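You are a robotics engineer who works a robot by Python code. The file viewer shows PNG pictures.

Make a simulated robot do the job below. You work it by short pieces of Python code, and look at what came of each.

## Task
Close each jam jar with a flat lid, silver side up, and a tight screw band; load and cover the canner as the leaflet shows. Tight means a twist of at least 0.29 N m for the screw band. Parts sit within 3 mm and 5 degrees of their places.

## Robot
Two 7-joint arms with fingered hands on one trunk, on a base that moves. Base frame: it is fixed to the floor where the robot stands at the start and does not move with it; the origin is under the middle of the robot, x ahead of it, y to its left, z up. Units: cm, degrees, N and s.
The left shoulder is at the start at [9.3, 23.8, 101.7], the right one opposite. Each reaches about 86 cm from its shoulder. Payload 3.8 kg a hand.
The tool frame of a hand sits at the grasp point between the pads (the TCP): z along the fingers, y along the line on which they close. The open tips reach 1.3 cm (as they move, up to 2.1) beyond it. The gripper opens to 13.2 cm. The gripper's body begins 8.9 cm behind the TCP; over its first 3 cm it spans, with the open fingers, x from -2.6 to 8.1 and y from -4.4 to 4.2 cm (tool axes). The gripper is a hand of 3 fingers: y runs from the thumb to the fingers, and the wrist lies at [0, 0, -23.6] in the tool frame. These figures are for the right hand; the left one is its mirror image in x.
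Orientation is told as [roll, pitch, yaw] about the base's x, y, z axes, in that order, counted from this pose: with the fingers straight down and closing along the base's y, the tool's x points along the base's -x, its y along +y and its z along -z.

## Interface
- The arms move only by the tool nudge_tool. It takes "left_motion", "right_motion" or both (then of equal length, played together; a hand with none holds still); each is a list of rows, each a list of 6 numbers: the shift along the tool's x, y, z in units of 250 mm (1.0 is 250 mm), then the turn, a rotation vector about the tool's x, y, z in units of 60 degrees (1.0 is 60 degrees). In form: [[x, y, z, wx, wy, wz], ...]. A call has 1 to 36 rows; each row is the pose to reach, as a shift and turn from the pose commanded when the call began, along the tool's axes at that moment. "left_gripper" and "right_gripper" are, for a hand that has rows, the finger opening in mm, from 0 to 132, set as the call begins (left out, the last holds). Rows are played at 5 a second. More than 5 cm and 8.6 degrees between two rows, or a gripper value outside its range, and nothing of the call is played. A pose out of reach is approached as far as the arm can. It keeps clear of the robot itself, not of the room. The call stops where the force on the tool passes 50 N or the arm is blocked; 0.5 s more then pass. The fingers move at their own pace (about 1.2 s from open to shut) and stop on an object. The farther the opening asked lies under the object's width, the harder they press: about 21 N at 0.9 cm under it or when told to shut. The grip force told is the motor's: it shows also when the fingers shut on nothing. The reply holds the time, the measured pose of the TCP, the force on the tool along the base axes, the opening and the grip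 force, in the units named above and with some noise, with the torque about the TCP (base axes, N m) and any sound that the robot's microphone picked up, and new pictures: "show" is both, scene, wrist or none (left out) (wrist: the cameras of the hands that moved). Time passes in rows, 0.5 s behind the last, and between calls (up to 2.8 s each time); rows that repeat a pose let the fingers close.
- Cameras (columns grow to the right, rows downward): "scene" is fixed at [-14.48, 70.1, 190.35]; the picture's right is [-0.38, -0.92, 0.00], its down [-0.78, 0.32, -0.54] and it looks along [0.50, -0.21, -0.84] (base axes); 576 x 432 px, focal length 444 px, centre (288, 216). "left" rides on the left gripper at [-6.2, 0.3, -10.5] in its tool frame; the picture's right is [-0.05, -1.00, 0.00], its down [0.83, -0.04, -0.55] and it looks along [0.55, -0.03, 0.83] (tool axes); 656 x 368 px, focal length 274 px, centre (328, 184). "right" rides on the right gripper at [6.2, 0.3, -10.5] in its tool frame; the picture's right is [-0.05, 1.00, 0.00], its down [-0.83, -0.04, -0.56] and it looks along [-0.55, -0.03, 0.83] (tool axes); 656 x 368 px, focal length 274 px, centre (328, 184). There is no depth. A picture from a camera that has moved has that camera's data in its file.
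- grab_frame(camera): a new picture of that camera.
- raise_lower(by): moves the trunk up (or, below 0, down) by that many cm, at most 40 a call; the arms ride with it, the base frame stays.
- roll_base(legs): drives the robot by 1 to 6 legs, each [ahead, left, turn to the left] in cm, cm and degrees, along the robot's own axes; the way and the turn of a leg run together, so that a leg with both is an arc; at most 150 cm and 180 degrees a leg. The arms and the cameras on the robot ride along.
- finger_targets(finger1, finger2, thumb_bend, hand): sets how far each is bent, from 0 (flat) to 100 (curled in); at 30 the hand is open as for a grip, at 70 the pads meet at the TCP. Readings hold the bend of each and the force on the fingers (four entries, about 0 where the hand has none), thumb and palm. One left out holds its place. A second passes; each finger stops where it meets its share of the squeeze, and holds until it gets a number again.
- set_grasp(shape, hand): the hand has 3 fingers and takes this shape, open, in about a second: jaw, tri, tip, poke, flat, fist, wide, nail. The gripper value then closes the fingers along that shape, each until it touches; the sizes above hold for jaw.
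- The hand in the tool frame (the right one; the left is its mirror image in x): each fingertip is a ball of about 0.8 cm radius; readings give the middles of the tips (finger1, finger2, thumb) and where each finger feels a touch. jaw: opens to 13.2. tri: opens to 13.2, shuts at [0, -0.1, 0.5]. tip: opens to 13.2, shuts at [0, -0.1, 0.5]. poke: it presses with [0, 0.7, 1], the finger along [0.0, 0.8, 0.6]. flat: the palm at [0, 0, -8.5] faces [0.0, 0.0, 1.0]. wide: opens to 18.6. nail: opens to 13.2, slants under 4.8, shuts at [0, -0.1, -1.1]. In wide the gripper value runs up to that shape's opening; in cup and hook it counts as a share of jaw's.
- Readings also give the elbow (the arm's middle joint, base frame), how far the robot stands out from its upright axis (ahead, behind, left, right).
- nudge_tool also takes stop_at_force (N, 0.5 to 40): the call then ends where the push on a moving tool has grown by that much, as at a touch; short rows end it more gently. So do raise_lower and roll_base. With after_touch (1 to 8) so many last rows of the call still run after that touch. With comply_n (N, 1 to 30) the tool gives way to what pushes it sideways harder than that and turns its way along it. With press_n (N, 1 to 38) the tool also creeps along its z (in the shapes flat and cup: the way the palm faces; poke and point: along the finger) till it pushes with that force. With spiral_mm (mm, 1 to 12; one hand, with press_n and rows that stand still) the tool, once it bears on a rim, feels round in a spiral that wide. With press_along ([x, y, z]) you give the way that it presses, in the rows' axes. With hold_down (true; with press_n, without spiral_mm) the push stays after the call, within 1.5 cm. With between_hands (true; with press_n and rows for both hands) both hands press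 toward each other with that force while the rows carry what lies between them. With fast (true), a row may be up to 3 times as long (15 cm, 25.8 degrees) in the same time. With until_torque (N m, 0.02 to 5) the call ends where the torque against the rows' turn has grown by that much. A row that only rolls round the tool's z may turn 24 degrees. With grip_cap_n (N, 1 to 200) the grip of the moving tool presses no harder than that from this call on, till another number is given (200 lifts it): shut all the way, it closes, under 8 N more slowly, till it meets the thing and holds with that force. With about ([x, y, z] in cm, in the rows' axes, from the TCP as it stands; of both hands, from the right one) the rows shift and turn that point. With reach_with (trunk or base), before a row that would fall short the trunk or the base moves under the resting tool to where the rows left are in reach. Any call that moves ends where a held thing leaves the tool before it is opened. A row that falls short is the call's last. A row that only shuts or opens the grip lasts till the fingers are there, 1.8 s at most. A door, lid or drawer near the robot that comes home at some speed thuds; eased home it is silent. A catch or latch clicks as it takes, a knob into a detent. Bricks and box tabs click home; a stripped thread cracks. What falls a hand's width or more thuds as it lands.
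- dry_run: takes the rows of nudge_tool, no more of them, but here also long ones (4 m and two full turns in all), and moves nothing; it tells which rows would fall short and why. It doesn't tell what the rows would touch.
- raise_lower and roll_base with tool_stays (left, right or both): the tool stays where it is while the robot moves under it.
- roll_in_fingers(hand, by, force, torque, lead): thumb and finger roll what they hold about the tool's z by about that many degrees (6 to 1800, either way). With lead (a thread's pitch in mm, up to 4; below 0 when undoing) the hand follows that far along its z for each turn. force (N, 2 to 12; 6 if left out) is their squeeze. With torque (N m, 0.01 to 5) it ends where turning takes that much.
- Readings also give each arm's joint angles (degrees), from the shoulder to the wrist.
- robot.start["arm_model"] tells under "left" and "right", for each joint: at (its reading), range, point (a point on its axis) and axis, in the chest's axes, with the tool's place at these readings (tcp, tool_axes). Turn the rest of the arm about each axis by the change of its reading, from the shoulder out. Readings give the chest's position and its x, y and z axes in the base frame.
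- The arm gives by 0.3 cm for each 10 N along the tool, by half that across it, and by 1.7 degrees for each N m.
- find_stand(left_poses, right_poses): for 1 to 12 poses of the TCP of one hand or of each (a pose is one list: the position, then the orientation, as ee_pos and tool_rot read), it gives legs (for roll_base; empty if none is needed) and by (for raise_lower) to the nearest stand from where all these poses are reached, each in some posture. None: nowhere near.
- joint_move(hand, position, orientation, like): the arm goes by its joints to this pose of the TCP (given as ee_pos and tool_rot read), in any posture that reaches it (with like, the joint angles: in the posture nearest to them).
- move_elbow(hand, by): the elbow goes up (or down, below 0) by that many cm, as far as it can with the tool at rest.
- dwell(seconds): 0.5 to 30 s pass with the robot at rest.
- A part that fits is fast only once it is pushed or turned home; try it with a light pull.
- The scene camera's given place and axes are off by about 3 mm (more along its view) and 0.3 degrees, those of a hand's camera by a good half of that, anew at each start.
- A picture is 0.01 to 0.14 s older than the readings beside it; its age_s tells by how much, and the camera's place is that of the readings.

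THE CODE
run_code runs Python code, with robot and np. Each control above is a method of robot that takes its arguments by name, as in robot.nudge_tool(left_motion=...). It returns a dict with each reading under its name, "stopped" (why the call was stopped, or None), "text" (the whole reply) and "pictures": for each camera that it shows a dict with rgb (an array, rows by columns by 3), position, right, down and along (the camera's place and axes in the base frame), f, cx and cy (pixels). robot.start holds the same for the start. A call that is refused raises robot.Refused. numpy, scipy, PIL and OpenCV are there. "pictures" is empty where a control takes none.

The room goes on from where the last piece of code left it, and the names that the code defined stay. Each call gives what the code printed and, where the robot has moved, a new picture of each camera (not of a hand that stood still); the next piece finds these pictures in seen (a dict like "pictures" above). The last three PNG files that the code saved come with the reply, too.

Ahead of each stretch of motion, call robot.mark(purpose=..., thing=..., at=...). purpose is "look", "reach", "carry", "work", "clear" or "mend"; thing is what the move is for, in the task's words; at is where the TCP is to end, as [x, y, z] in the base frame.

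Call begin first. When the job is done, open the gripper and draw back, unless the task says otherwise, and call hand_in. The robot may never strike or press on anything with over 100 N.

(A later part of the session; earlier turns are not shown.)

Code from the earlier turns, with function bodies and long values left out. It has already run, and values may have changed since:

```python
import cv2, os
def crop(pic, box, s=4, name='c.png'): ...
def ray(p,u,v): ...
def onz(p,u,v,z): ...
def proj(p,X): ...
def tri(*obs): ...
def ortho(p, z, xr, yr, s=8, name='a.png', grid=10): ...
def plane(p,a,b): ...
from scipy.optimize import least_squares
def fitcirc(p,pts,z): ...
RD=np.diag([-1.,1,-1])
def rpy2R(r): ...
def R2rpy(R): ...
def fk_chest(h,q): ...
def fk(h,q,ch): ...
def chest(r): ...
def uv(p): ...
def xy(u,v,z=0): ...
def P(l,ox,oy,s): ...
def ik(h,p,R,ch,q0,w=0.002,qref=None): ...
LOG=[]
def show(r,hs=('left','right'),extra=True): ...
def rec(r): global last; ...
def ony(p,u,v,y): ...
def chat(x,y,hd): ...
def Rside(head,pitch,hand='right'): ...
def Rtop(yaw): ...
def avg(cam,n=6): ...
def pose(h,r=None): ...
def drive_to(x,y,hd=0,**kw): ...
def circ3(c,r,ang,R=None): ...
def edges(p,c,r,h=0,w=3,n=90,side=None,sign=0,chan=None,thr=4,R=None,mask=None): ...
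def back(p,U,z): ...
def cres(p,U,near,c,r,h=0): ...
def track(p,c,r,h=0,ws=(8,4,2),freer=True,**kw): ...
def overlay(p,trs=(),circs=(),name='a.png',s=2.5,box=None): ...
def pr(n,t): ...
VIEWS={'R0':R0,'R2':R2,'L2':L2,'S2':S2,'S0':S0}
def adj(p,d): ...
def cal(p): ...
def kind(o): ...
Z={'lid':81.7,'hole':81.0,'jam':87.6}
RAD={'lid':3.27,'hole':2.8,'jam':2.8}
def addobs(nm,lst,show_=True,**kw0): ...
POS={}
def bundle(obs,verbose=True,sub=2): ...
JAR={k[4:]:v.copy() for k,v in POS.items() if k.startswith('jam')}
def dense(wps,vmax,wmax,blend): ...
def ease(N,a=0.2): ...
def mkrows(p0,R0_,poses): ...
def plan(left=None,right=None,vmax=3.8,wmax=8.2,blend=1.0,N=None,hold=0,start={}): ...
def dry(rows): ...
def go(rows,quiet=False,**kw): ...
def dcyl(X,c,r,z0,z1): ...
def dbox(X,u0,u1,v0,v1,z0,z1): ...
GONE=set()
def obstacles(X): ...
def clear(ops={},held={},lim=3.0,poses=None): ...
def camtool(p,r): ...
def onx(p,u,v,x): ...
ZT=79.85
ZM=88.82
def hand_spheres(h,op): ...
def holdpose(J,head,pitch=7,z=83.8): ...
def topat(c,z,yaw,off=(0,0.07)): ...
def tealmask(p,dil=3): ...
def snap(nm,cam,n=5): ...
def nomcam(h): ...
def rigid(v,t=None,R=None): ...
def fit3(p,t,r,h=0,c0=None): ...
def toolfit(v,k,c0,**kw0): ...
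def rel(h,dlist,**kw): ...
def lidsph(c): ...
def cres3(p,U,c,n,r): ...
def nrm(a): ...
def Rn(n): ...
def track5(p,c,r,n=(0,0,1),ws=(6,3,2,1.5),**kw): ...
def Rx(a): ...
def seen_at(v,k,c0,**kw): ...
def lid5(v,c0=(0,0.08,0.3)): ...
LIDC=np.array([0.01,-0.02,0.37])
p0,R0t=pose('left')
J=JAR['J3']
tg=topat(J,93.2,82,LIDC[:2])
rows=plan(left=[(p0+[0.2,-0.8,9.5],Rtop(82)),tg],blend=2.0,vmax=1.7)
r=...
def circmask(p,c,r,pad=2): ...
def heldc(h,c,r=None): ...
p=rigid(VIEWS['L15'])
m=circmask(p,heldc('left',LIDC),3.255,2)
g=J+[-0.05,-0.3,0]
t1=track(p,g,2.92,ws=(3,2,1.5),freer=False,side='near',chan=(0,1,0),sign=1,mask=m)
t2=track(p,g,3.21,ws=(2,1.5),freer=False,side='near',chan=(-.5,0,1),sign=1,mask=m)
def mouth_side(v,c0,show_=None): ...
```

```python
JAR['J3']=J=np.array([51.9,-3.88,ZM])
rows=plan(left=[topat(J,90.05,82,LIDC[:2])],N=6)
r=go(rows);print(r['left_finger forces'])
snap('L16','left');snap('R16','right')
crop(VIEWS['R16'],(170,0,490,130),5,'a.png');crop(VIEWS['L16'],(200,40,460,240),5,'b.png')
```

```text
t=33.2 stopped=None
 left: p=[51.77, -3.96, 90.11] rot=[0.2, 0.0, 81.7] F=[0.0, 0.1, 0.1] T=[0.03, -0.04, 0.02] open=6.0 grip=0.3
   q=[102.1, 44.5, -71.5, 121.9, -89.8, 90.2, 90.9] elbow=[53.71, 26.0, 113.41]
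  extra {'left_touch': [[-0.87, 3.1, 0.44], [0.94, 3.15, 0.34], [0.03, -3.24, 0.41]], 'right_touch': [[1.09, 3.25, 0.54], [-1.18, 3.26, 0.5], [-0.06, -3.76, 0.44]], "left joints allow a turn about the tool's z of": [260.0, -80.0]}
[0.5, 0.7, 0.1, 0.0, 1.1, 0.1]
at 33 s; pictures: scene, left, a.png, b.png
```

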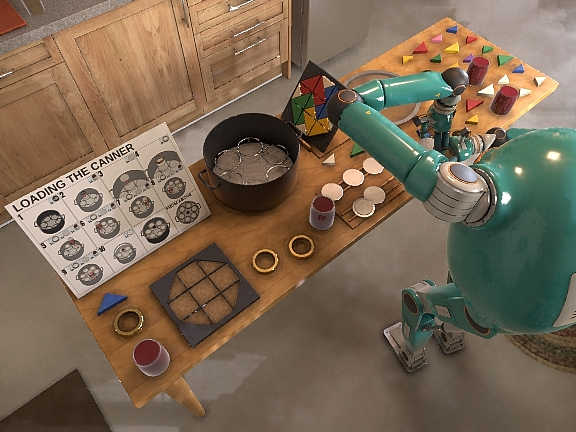

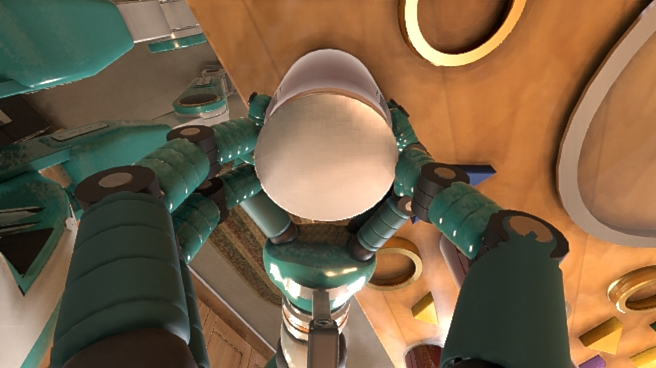

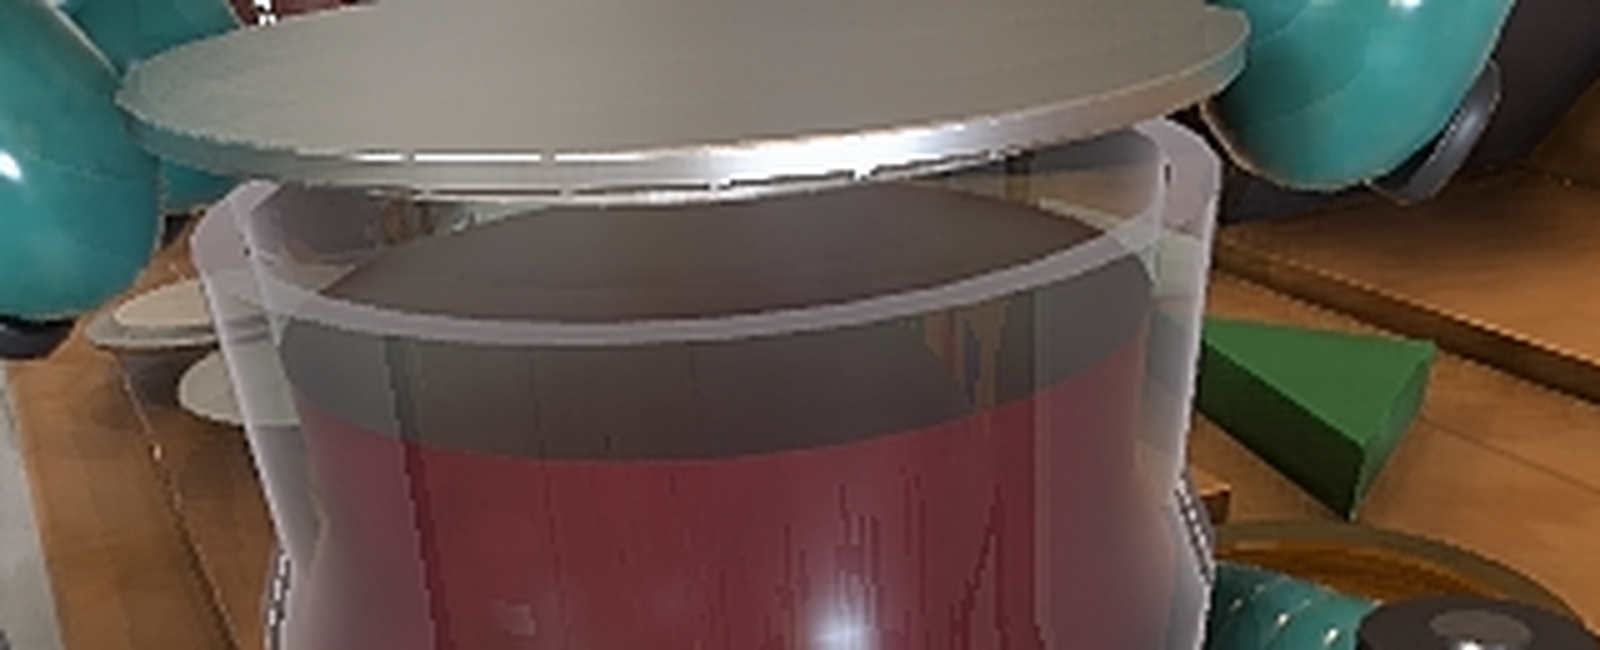

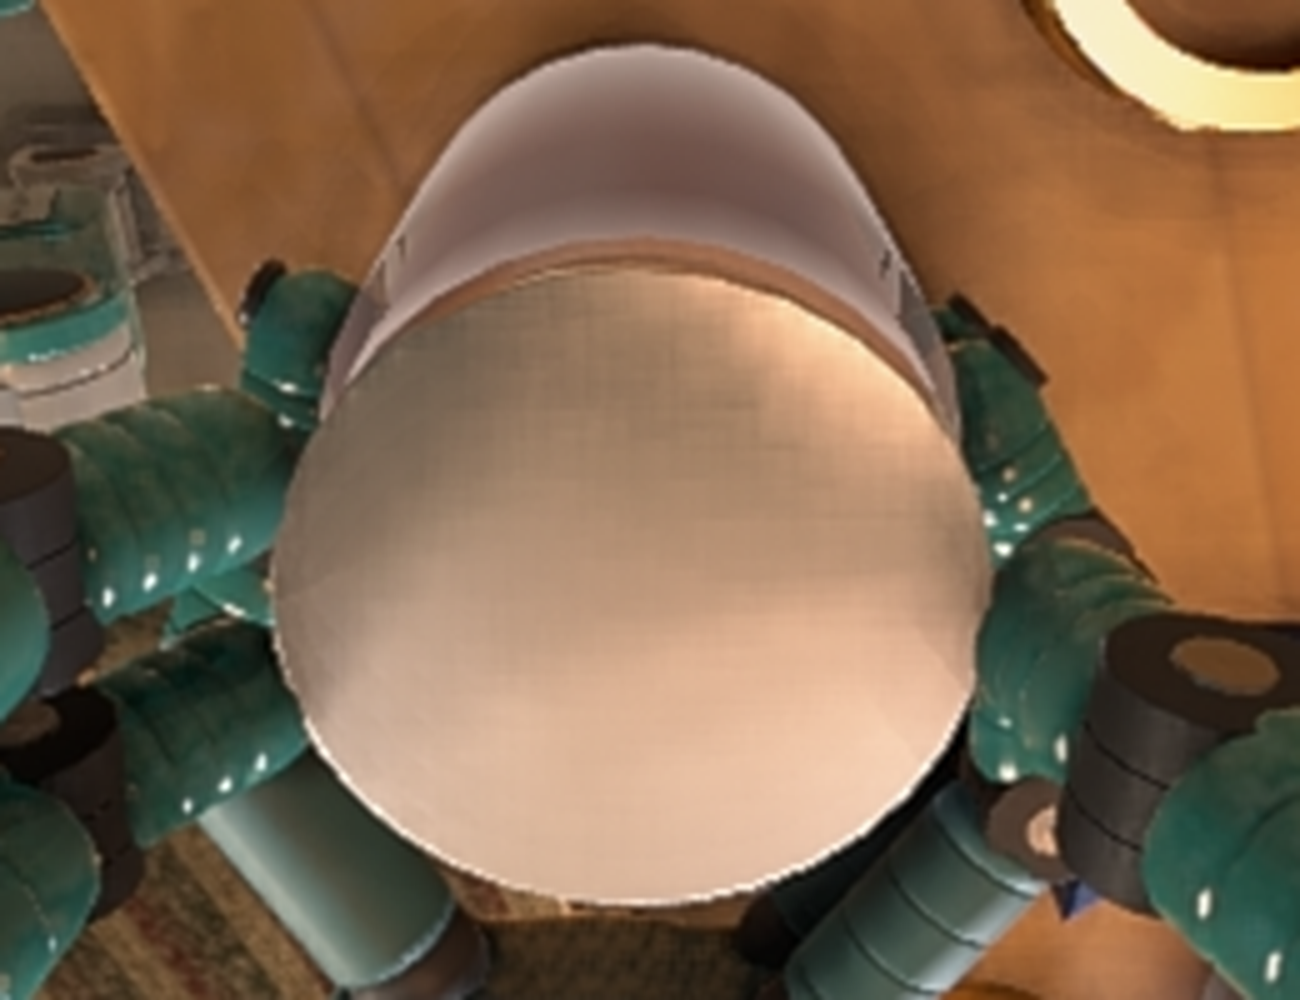

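```python
def fitimg(p,sets,c0):
    """sets: list of (pixels, radius, dz); returns centre"""
    def f(q):
        o=[]
        for U,r,dz in sets:
            U=np.array(U);C=proj(p,circ3(q+[0,0,dz],r,np.arange(720)*np.pi/360));k=np.linalg.norm(U[:,None]-C[None],axis=2).argmin(1)
            T=C[(k+1)%720]-C[k-1];T/=np.linalg.norm(T,axis=1)[:,None];d=U-C[k];o.append(d[:,0]*T[:,1]-d[:,1]*T[:,0])
        return np.concatenate(o)
    s=least_squares(f,np.array(c0,float),loss='cauchy',f_scale=0.5,diff_step=1e-5);return s.x,np.median(np.abs(s.fun))
pR=rigid(VIEWS['R16'])
top=P([(120,95),(160,45),(240,15),(140,118),(250,145),(400,157),(550,158),(750,148),(950,126),(1100,95),(1200,62),(1246,25)],170,0,5)
print('lid top, right cam',fitimg(pR,[(top,3.255,0)],[51.9,-3.9,89.7]))
c2=mouth_side(VIEWS['R16'],[51.98,-3.64,88.82])
p=rigid(VIEWS['L16']);m=circmask(p,heldc('left',LIDC),3.255,2)
t2=track(p,J,3.21,ws=(3,2,1.5),freer=False,side='near',chan=(-.5,0,1),sign=1,mask=m);pr('outer',t2)
print('lid by left',heldc('left',LIDC))
p=rigid(VIEWS['R16']);overlay(p,[],[(fitimg(pR,[(top,3.255,0)],[51.9,-3.9,89.7])[0],3.255)],box=(170,0,490,130),s=5)
```

```text
lid top, right cam (array([51.96, -3.8 , 89.66]), np.float64(0.4139754110716103))
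 mouth (side view) [51.98 -3.62 88.82] med 0.21
outer (array([51.85, -3.93, 88.82]), 3.21, 20, 0.11)
lid by left [51.79 -3.97 89.74]
at 33 s; pictures: a.png
```

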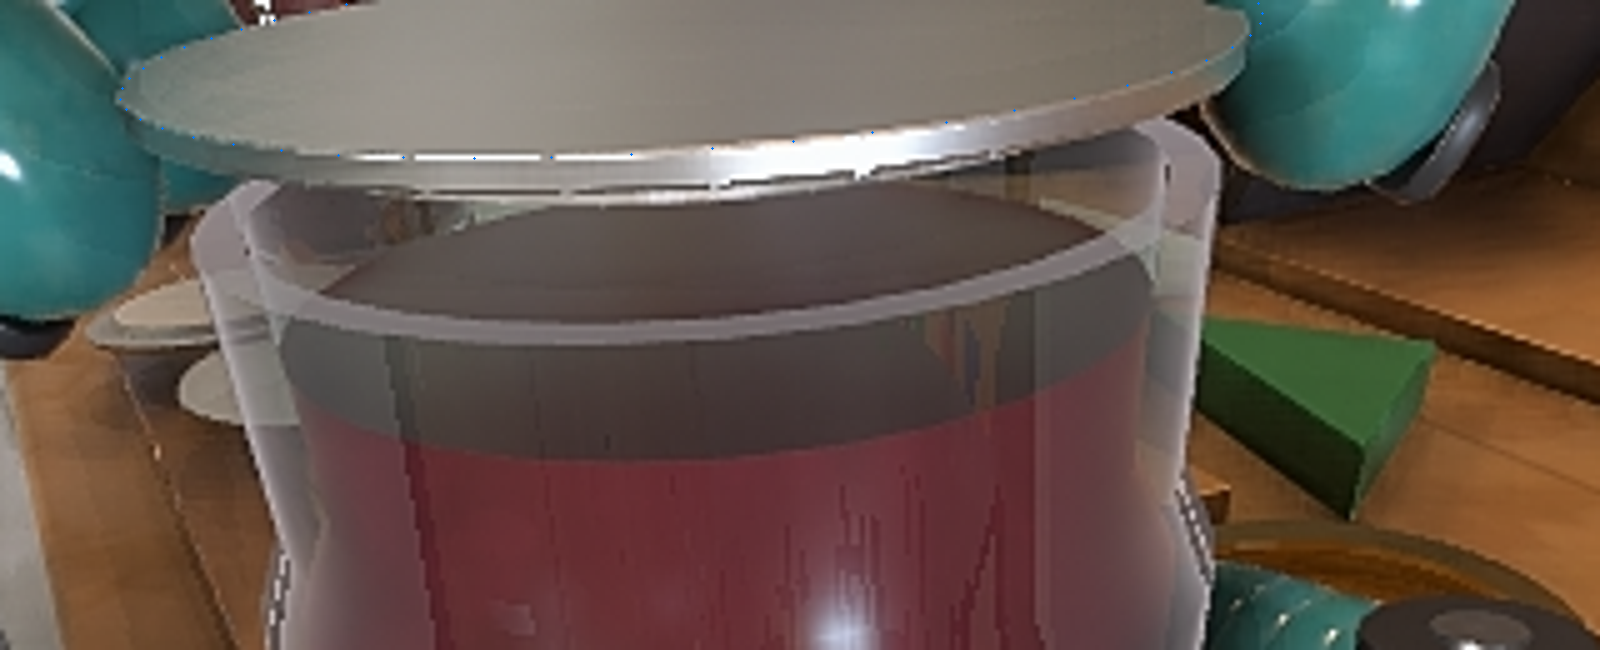

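```python
def by(h,d,N=4,hold=0,**kw):
    p,R=pose(h);return go(plan(**{h:[(p+np.array(d),R)]},N=N,hold=hold),**kw)
r=by('left',[0.04,0.08,-0.66],N=4);print(r['left_finger forces'])
snap('R17','right');crop(VIEWS['R17'],(170,0,490,130),5,'a.png')
```

```text
t=34.3 stopped=None
 left: p=[51.84, -3.65, 89.58] rot=[0.2, 0.1, 81.7] F=[-0.1, 0.1, 0.7] T=[0.0, -0.02, -0.02] open=6.0 grip=0.4
   q=[101.4, 44.7, -71.9, 122.2, -90.7, 89.8, 90.8] elbow=[53.72, 26.5, 113.21]
  extra {'left_touch': [[-0.87, 3.12, 0.34], [0.94, 3.12, 0.39], [-0.08, -3.19, 0.45]], 'right_touch': [[1.07, 3.22, 0.46], [-1.08, 3.19, 0.48], [-0.07, -3.69, 0.38]], "left joints allow a turn about the tool's z of": [260.0, -80.0]}
[0.5, 0.6, 0.0, 0.0, 1.2, 0.0]
at 34 s; pictures: scene, left, a.png
```

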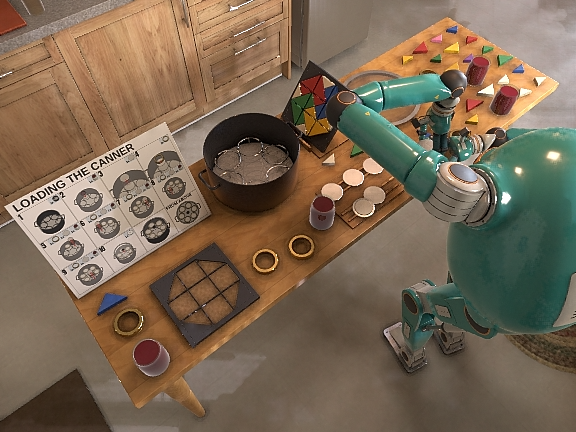

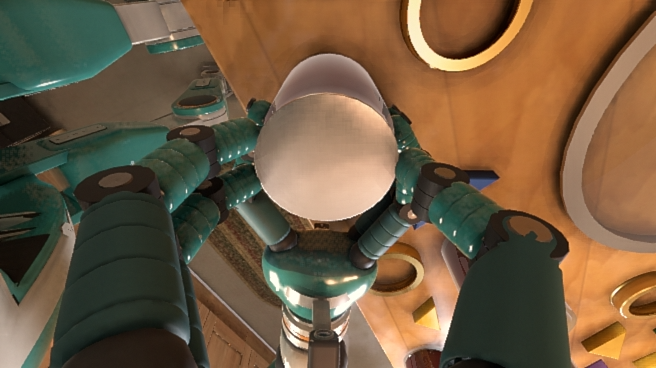

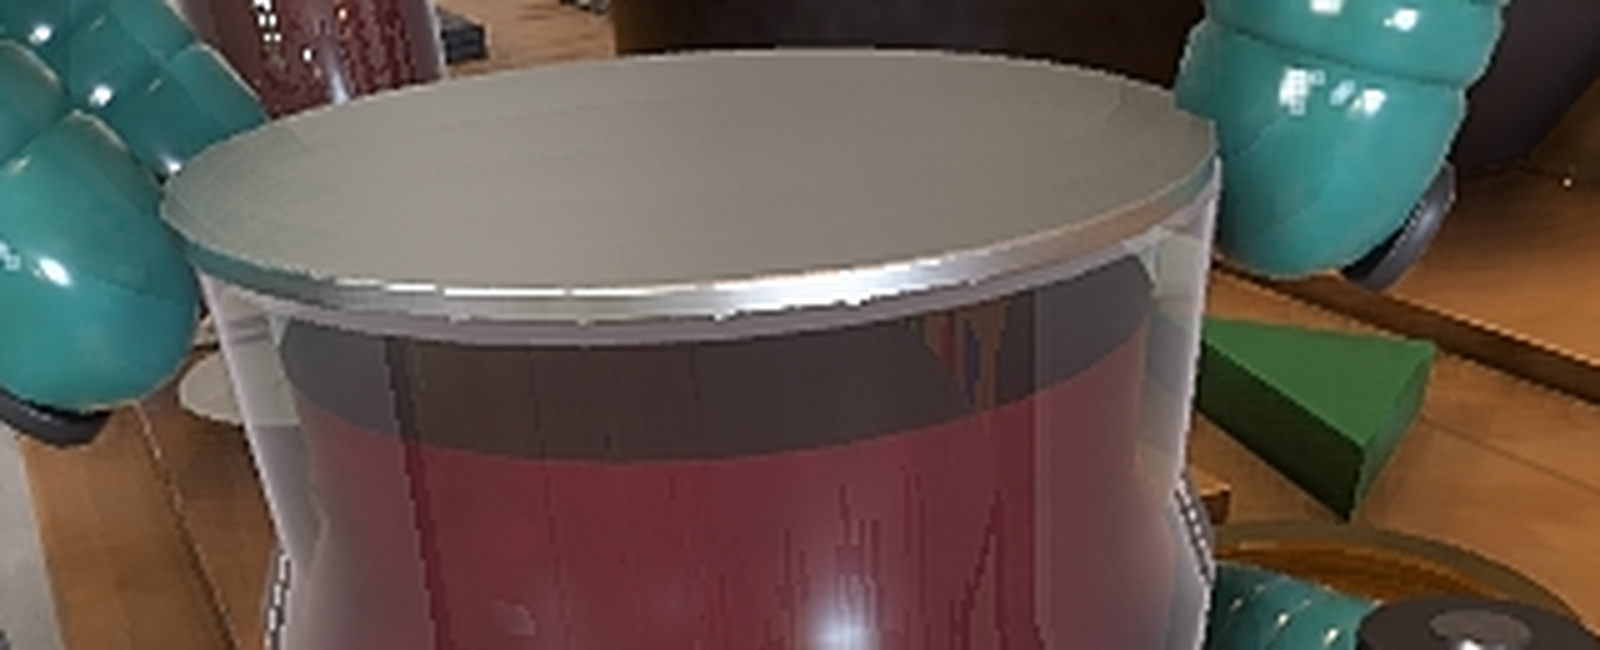

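```python
pR=rigid(VIEWS['R17'])
top=P([(160,205),(200,150),(330,100),(550,62),(800,48),(1000,57),(1150,92),(1215,130),(1170,185),(1050,235),(900,265),(700,287),(520,291),(350,283),(220,252)],170,0,5)
print('lid top, right cam',fitimg(pR,[(top,3.255,0)],[51.9,-3.7,89.1]))
# arm readings: how well do the reading, the camera data and the joint model agree?
for l in LOG[-8:]:
    print(l['time_s'],l['left_ee_pos'],fk('left',l['left_joint angles'],chest(l))[0],l['chest position'],l['left_elbow'])
```

```text
lid top, right cam (array([51.91, -3.53, 89.04]), np.float64(0.5292842831542749))
22.6 [49.21, 7.76, 82.08] [49.26  7.77 82.21] [18.38, -7.29, 112.82] [47.51, 37.18, 109.77]
23.9 [49.19, 7.75, 82.12] [49.21  7.72 82.24] [18.4, -7.29, 112.81] [47.51, 37.18, 109.77]
25.4 [49.23, 7.64, 82.26] [49.23  7.75 82.31] [18.4, -7.29, 112.81] [47.51, 37.18, 109.77]
26.3 [49.24, 7.62, 82.71] [49.23  7.7  82.8 ] [18.41, -7.28, 112.81] [47.51, 37.24, 109.98]
28.3 [49.25, 7.63, 82.69] [49.23  7.72 82.75] [18.41, -7.28, 112.81] [47.51, 37.24, 109.98]
31.8 [52.02, -3.55, 93.24] [52.05 -3.39 93.29] [18.36, -7.24, 112.96] [53.42, 26.54, 115.64]
33.2 [51.77, -3.96, 90.11] [51.86 -3.88 90.16] [18.43, -7.34, 112.92] [53.71, 26.0, 113.41]
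34.3 [51.84, -3.65, 89.58] [51.85 -3.7  89.59] [18.43, -7.34, 112.92] [53.72, 26.5, 113.21]
at 34 s; pictures: none, as the robot has not moved
```

```python
r=by('left',[0.06,-0.08,-0.05],N=1,quiet=True)
B=POS['hole_B4'];YB=80
p0,R0t=pose('left')
robot.mark(purpose='reach',thing='screw band',at=[float(B[0]),float(B[1]),81.5])
rows=plan(left=[(p0+[0,0,0.3],R0t),(p0+[0,0,3.4],R0t),topat(B,92.8,YB),topat(B,86.5,YB)],blend=0.7,vmax=2.6)
rows['left_motion']=[[0.0]*6]*2+rows['left_motion']
clear({'left':8.3});r=dry(rows)
print('rack corner',[uv(onz(rigid(VIEWS['L8']),x/2.5,y/2.5,80.72)) for x,y in[(742,412),(1281,227)]], uv(B))
```

```text
extra {'left_touch': [[-0.92, 3.13, 0.39], [0.85, 3.11, 0.45], [-0.05, -3.26, 0.43]], 'right_touch': [[1.09, 3.22, 0.56], [-1.16, 3.2, 0.54], [0.01, -3.73, 0.4]], "left joints allow a turn about the tool's z of": [260.0, -80.0]}
 clear left {'J3': (0.7, 1)}
 hands apart 3.3 1
11 rows: every row is in reach
left fingertips at the last pose, as now bent (base frame): [[57.0, 3.3, 85.9], [56.5, 0.9, 85.9], [64.4, 0.8, 86.0]]
rack corner [array([ 45.3, -10. ]), array([ 61.5 , -10.13])] [ 58.32 -15.58]
at 35 s; pictures: scene
```

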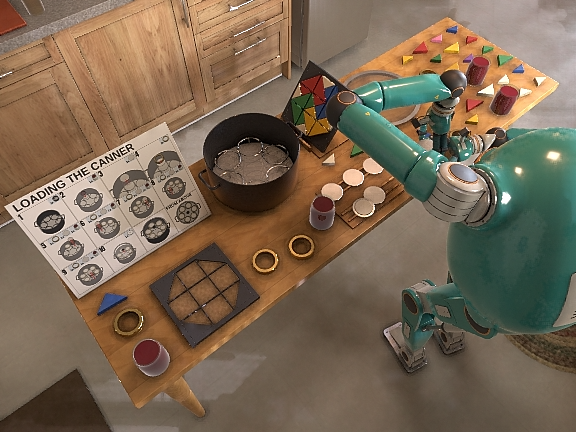

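```python
YB=72
def lead(rows,n):
    return {k:[[0.0]*6]*n+v for k,v in rows.items()}
rows=plan(left=[(p0+[0,0,3.4],R0t),topat(B,92.6,YB),topat(B,86.0,YB)],blend=0.7,vmax=2.6);clear({'left':8.4})
r=go(lead(rows,2),left_gripper=84)
snap('L18','left');snap('R18','right')
c,t=seen_at(VIEWS['L18'],'hole',B)
p=rigid(VIEWS['L18'])
t2=track(p,c,3.55,ws=(3,2,1.5),side='far');pr('outer top far',t2)
t3=track(p,np.r_[c[:2],ZT],3.55,ws=(3,2,1.5),side='near');pr('outer bottom near',t3)
overlay(p,[t,t2,t3],box=(220,30,440,220),s=5)
crop(VIEWS['R18'],(170,0,490,130),5,'b.png')
```

```text
clear left {'rack': (2.7, 10), 'J3': (0.6, 1)}
 hands apart 3.1 1
t=38.5 stopped=None
 left: p=[60.56, 1.59, 85.9] rot=[0.1, -0.1, 72.1] F=[0.3, -0.4, -0.5] T=[0.0, 0.0, 0.01] open=8.27 grip=0.1
   q=[95.3, 50.5, -72.1, 109.4, -94.9, 87.5, 61.2] elbow=[52.04, 30.03, 110.96]
  extra {'right_touch': [[1.14, 3.08, 0.53], [-1.24, 3.16, 0.53], [-0.02, -3.72, 0.4]], "left joints allow a turn about the tool's z of": [230.0, -110.0]}
 seen hole [60.46  1.66 81.56] map [60.35  1.63 81.37] rms 0.12 90
outer top far (array([60.45,  1.69, 81.56]), 3.473, 59, 0.36)
outer bottom near (array([60.6 ,  1.65, 79.85]), 3.464, 18, 0.46)
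at 39 s; pictures: scene, left, a.png, b.png
```

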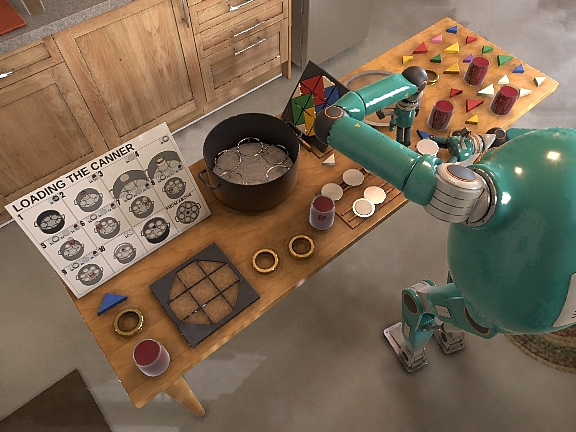

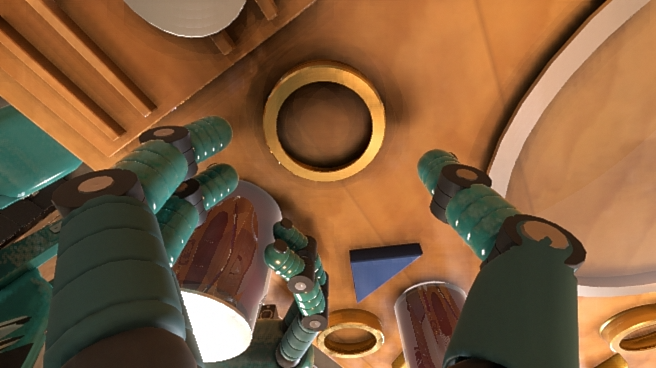

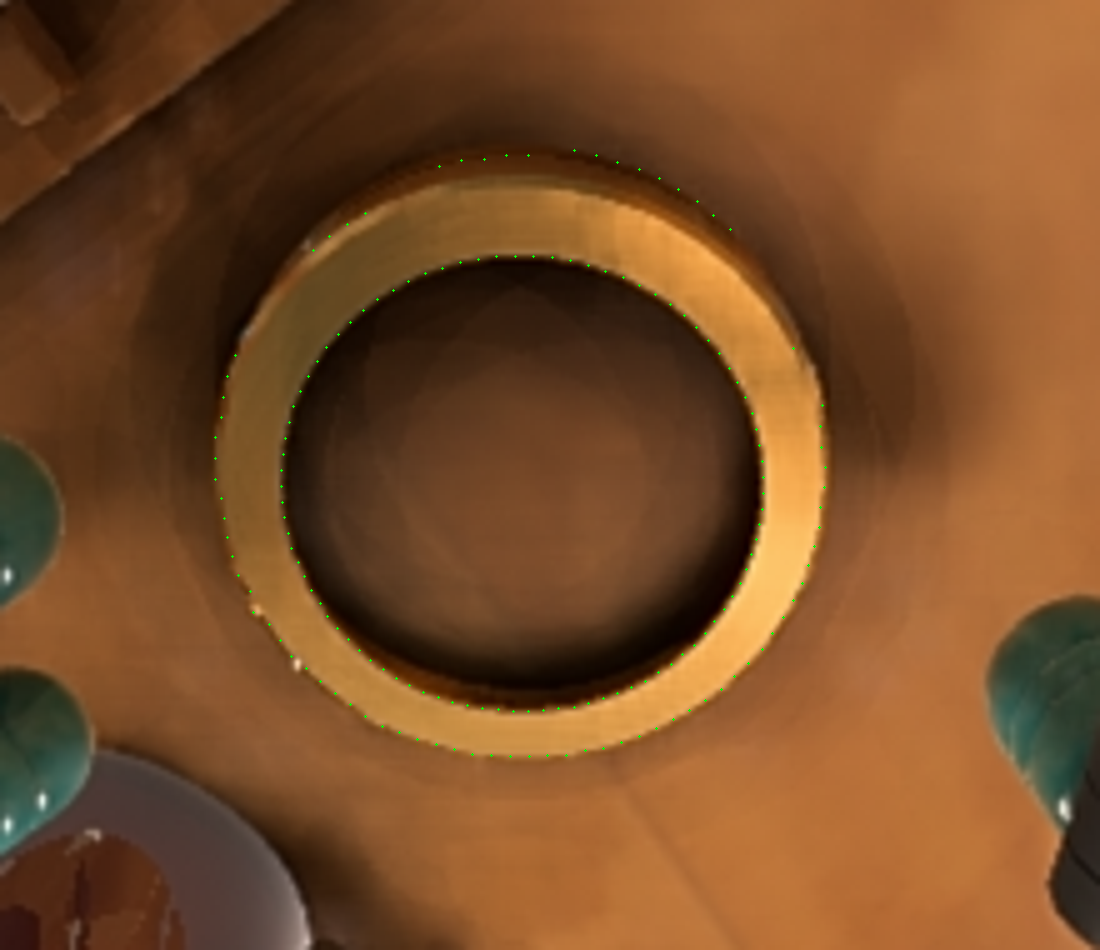

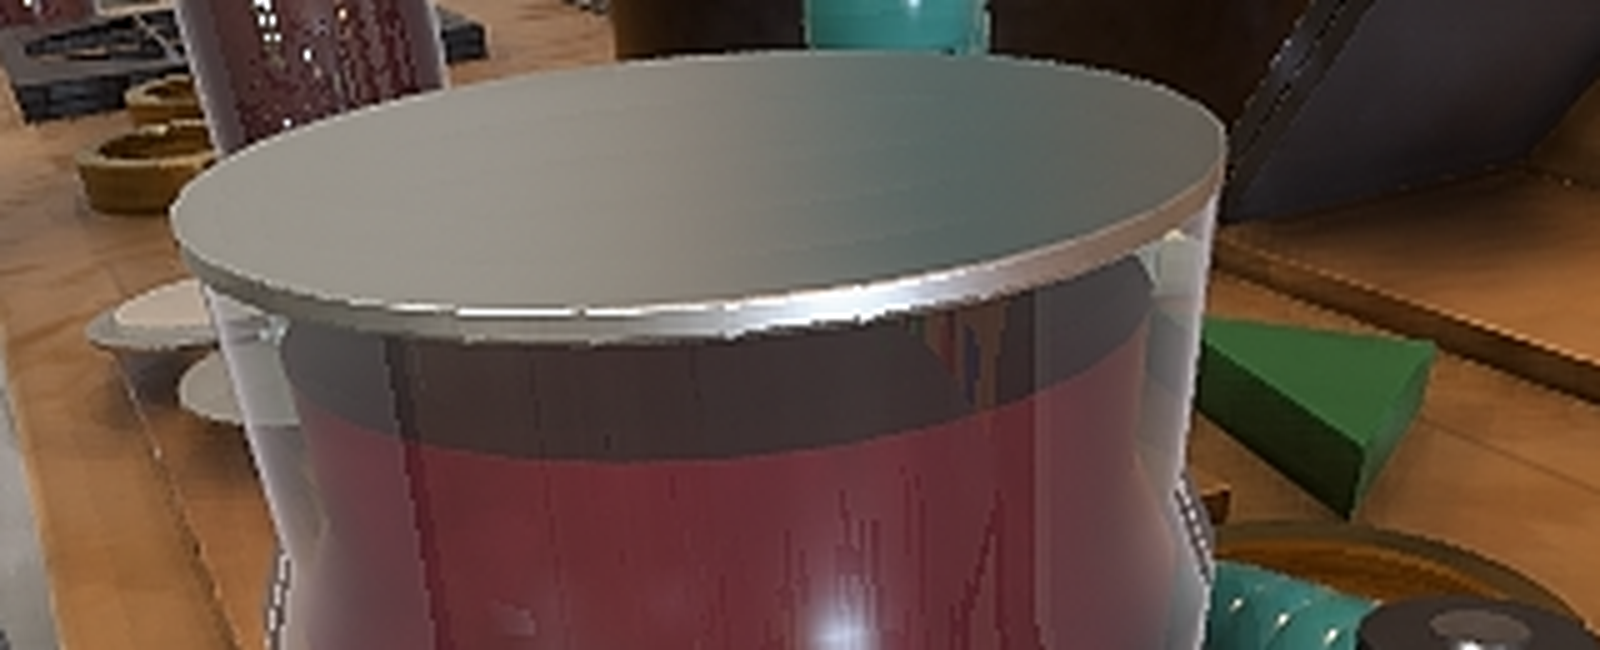

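```python
RAD['hole']=2.785;Z['hole']=81.43
c,t=seen_at(VIEWS['L18'],'hole',B)
rows=plan(left=[topat(c,81.45,YB,(0,0.0))],N=6);clear(lim=1.5)
r=go(rows);print(r['left_finger forces'])
if r['stopped'] is None:
    r=rel('left',[[0,0,0]]*3,left_gripper=50,grip_cap_n=200);print(r['left_fingertips'],r['left_finger forces'])
snap('L19','left')
def band5(v,c0=(0,0,0.0)):
    p=rigid(v,np.zeros(3),RD);t=track5(p,RD@np.array(c0,float),RAD['hole'],chan=(.4,.6,0),sign=1,ws=(8,4,2,1.5))
    c=RD@t['c'];n=RD@t['n_']
    print(' band in tool',c,'tilt deg',np.degrees(n[:2]),t['n'],round(t['rms'],2));return c,n,t
c,n,t=band5(VIEWS['L19']);overlay(VIEWS['L19'],[t],box=(160,50,500,270),s=4)
```

```text
seen hole [60.44  1.61 81.43] map [60.35  1.63 81.37] rms 0.12 90
 clear left {'table': (0.3, 6), 'rack': (-0.3, 6), 'B4': (0.6, 5)}
 hands apart 4.4 1
t=40.2 stopped=None
 left: p=[60.47, 1.43, 81.43] rot=[-0.2, 0.4, 71.9] F=[0.9, 0.1, 2.7] T=[0.08, 0.12, -0.07] open=8.22 grip=0.0
   q=[91.5, 48.9, -75.4, 107.8, -99.6, 83.0, 60.6] elbow=[51.99, 30.28, 109.03]
  extra {'left_touch': [[-1.29, 5.27, 1.39], None, None], 'right_touch': [[1.17, 3.2, 0.52], [-1.21, 3.16, 0.46], [0.03, -3.69, 0.44]], "left joints allow a turn about the tool's z of": [230.0, -110.0]}
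[3.1, 0.0, 0.1, 0.0, 0.0, 0.0]
t=41.5 stopped=None
 left: p=[60.42, 1.44, 81.4] rot=[-0.1, 0.3, 72.0] F=[0.5, -0.6, -0.7] T=[0.01, 0.02, -0.03] open=6.32 grip=20.5
   q=[91.5, 48.9, -75.5, 107.8, -99.6, 83.1, 60.8] elbow=[51.99, 30.28, 109.03]
  extra {'left_mean force': [-0.21, 0.02, 1.04], 'left_touch': [[-0.99, 3.45, 0.51], [0.9, 3.41, 0.6], [0.02, -3.5, 0.41]], 'right_mean force': [0.54, -0.37, 0.61], 'right_touch': [[1.11, 3.19, 0.53], [-1.25, 3.21, 0.49], [-0.06, -3.62, 0.37]], "left joints allow a turn about the tool's z of": [230.0, -110.0]}
[[-1.18, 3.85, 0.46], [1.19, 3.84, 0.49], [0.05, -4.11, 0.38]] [10.8, 10.5, 0.0, 0.0, 21.0, 0.1]
 band in tool [-0.07 -0.07 -0.02] tilt deg [-1.83  0.47] 86 0.24
at 42 s; pictures: scene, left, a.png
```

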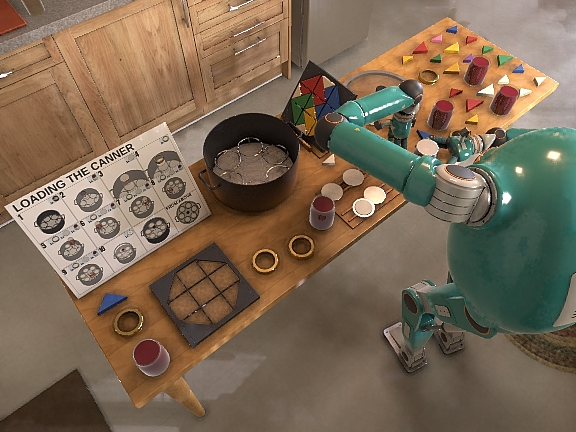

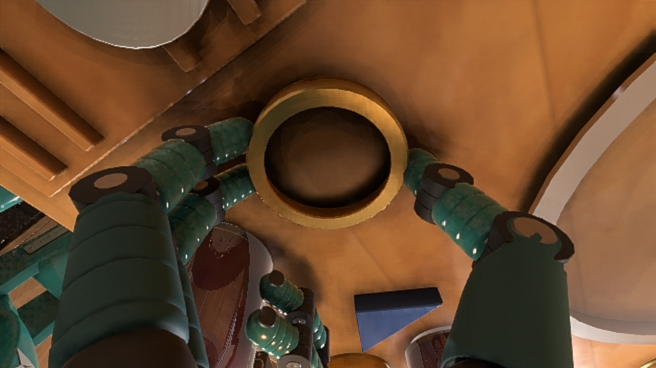

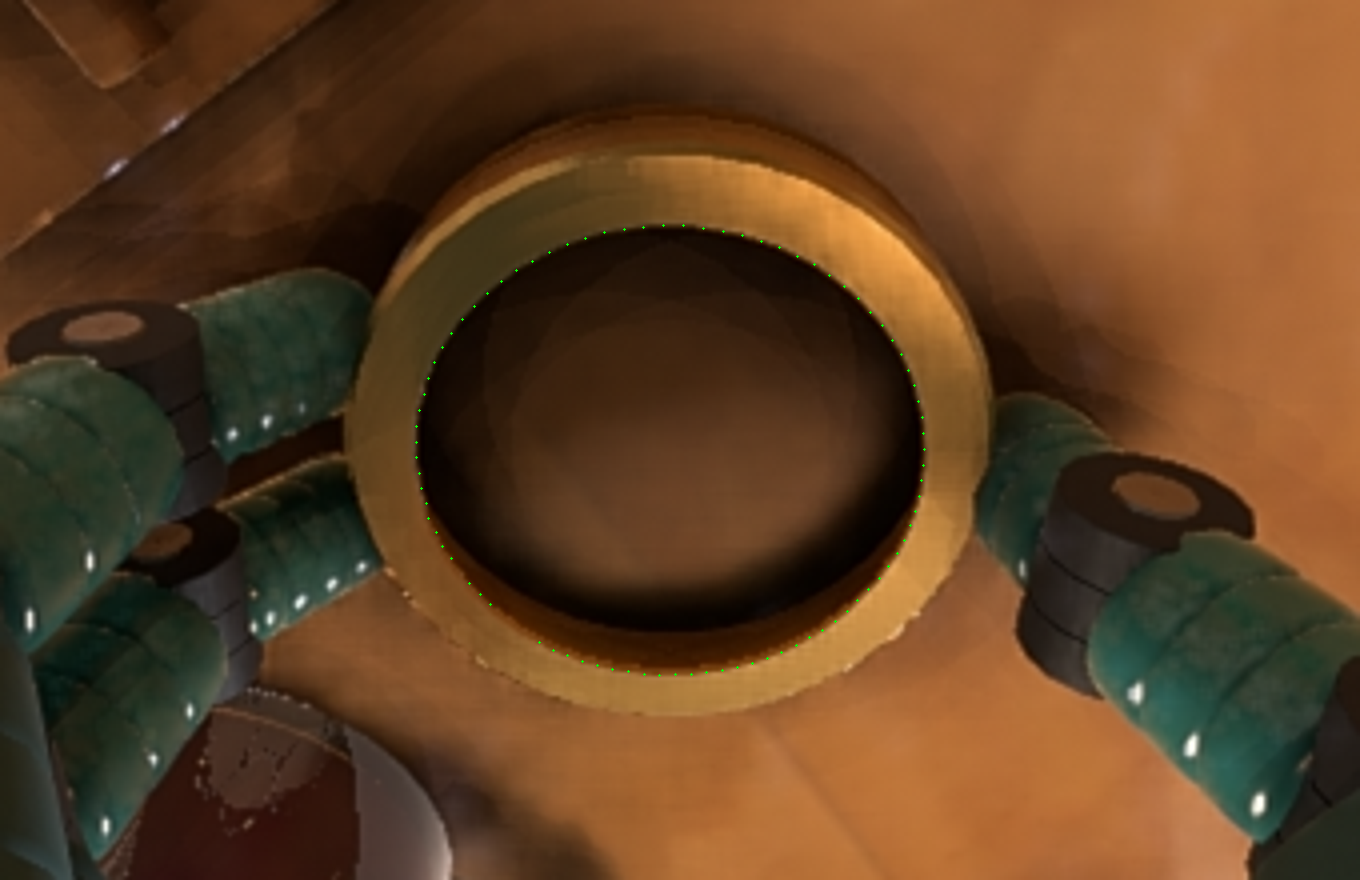

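```python
ZT=80.0;GONE.add('B4')
BC=c.copy()
def bandsph(c): return np.array([[c[0]+2.85*np.cos(a),c[1]+2.85*np.sin(a),c[2]+.75,0.8] for a in np.arange(12)*np.pi/6])
p0,R0t=pose('left');Y0=153
robot.mark(purpose='carry',thing='screw band',at=[float(J[0]),float(J[1]),89.6])
rows=plan(left=[(p0+[0,0,7],Rtop(75)),(p0+[-1,-.7,11.6],Rtop(95)),topat(J,92.6,Y0,BC[:2])],blend=0.9,vmax=2.8);clear(held={'left':bandsph(BC)});r=dry(rows)
if 'every row is in reach' in r['text']:
    r=go(rows);print(r['left_finger forces'])
    snap('L20','left');BC,n,t=band5(VIEWS['L20'],BC)
    p=rigid(VIEWS['L20']);m=~circmask(p,heldc('left',BC),2.62,0)
    tl=track(p,np.r_[J[:2],88.99],3.255,h=0.0,ws=(6,3,2),freer=False,mask=m,sign=-1);pr('lid on jar',tl);print(fit3(p,tl,3.255));print('band',heldc('left',BC))
    overlay(p,[t,tl],box=(200,30,460,240),s=5)
```

```text
clear left {'table': (0.9, 1), 'rack': (0.5, 1), 'J3': (1.4, 5)}
 hands apart 2.4 15
15 rows: every row is in reach
left fingertips at the last pose, as now bent (base frame): [[49.0, -6.9, 92.1], [51.2, -8.0, 92.1], [53.7, -0.3, 92.2]]
t=44.8 stopped=None
 left: p=[51.71, -4.07, 92.54] rot=[-0.4, 0.3, 152.9] F=[0.4, 0.8, 0.4] T=[0.03, 0.03, 0.02] open=6.25 grip=21.4
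   q=[105.2, 45.0, -69.8, 122.0, -86.4, 91.6, 162.6] elbow=[53.77, 26.01, 115.41]
  extra {'left_touch': [[-1.01, 3.45, 0.55], [0.94, 3.46, 0.5], [-0.07, -3.5, 0.44]], 'right_touch': [[1.12, 3.21, 0.52], [-1.24, 3.24, 0.5], [0.06, -3.64, 0.45]], "left joints allow a turn about the tool's z of": [330.0, -10.0]}
[10.8, 10.4, 0.1, 0.0, 20.9, 0.1]
 band in tool [-0.11 -0.08 -0.09] tilt deg [-1.77 -0.22] 57 0.21
lid on jar (array([51.68, -3.77, 88.99]), 3.255, 38, 0.25)
(array([51.68, -3.77, 89.  ]), np.float64(0.24634879571572155))
band [51.65 -3.95 92.63]
at 45 s; pictures: scene, left, a.png
```

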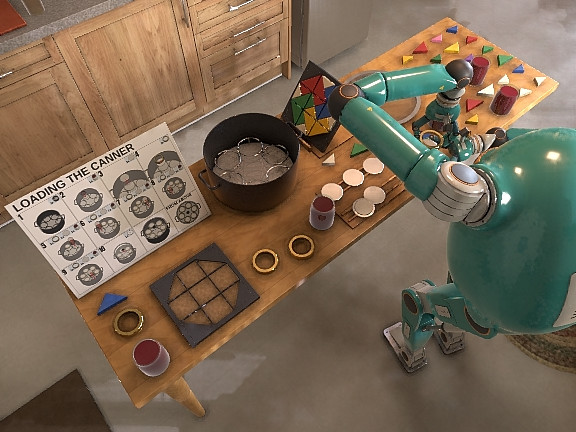

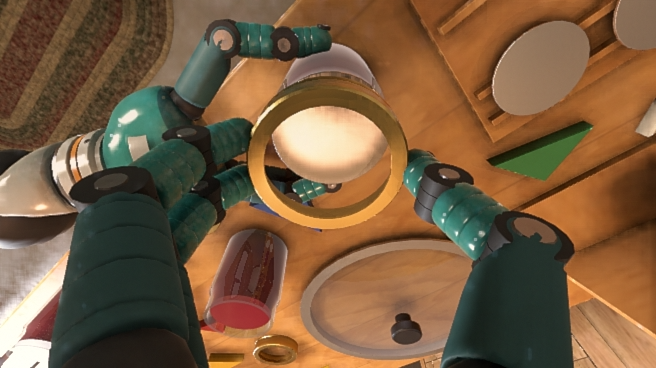

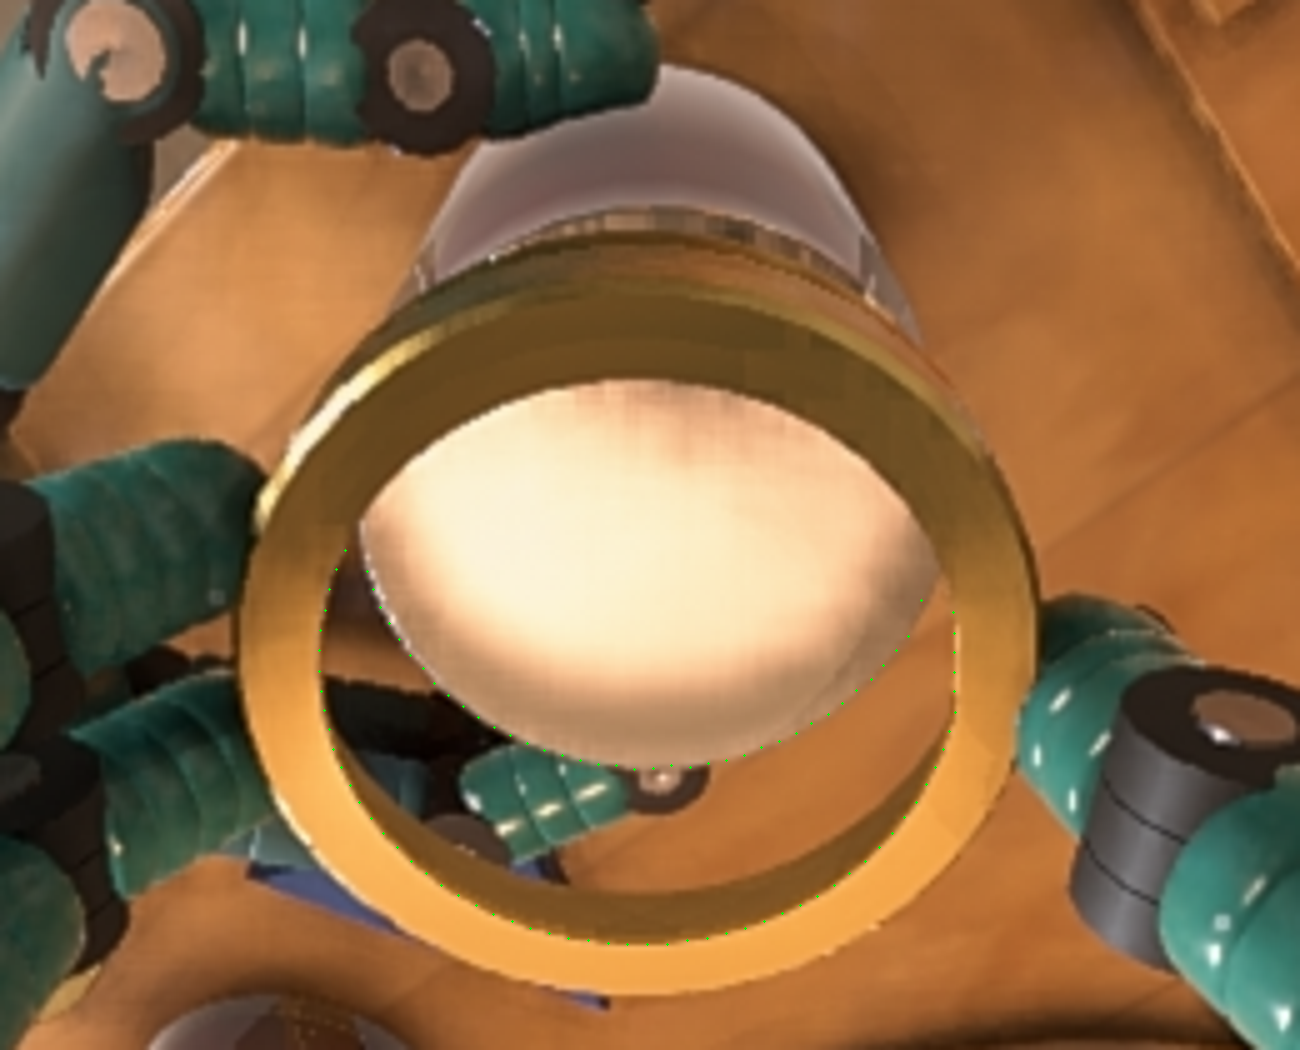

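```python
def band5(v,c0=(0,0,0.0),verbose=True):
    p=rigid(v,np.zeros(3),RD);t=track5(p,RD@np.array(c0,float),RAD['hole'],ws=(4,2,1.5))
    c=RD@t['c'];n=RD@t['n_'];c3,e=fit3(p,t,RAD['hole']);c3=RD@c3
    if verbose: print(' band in tool',c,'tilt deg',np.degrees(n[:2]),t['n'],round(t['rms'],2),'| level fit',c3,round(e,2))
    return c3,n,t
band5(VIEWS['L19'],BC);BC,n,t=band5(VIEWS['L20'],BC)
JL=tl['c'].copy()
rows=plan(left=[topat(JL,90.62,Y0,BC[:2])],N=5)
r=go(rows);print(r['left_finger forces'])
snap('R21','right');snap('L21','left');crop(VIEWS['R21'],(150,0,510,130),4.5,'a.png')
```

```text
band in tool [-0.07 -0.07 -0.02] tilt deg [-1.82  0.46] 86 0.24 | level fit [-0.11 -0.07 -0.14] 0.53
 band in tool [-0.11 -0.08 -0.09] tilt deg [-1.69 -0.08] 89 0.22 | level fit [-0.15 -0.07 -0.19] 0.45
t=46.1 stopped=None
 left: p=[51.86, -3.89, 90.64] rot=[0.4, -0.2, 153.2] F=[0.1, -0.4, 0.1] T=[-0.01, 0.02, -0.01] open=6.25 grip=21.1
   q=[103.1, 44.9, -71.2, 121.8, -88.5, 90.3, 162.2] elbow=[53.8, 25.98, 114.04]
  extra {'left_touch': [[-1.05, 3.41, 0.5], [0.86, 3.4, 0.53], [0.02, -3.45, 0.42]], 'right_touch': [[1.12, 3.24, 0.52], [-1.17, 3.23, 0.53], [0.0, -3.66, 0.46]], "left joints allow a turn about the tool's z of": [330.0, -10.0]}
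[10.8, 10.4, 0.1, 0.1, 20.9, 0.0]
at 46 s; pictures: scene, left, a.png
```

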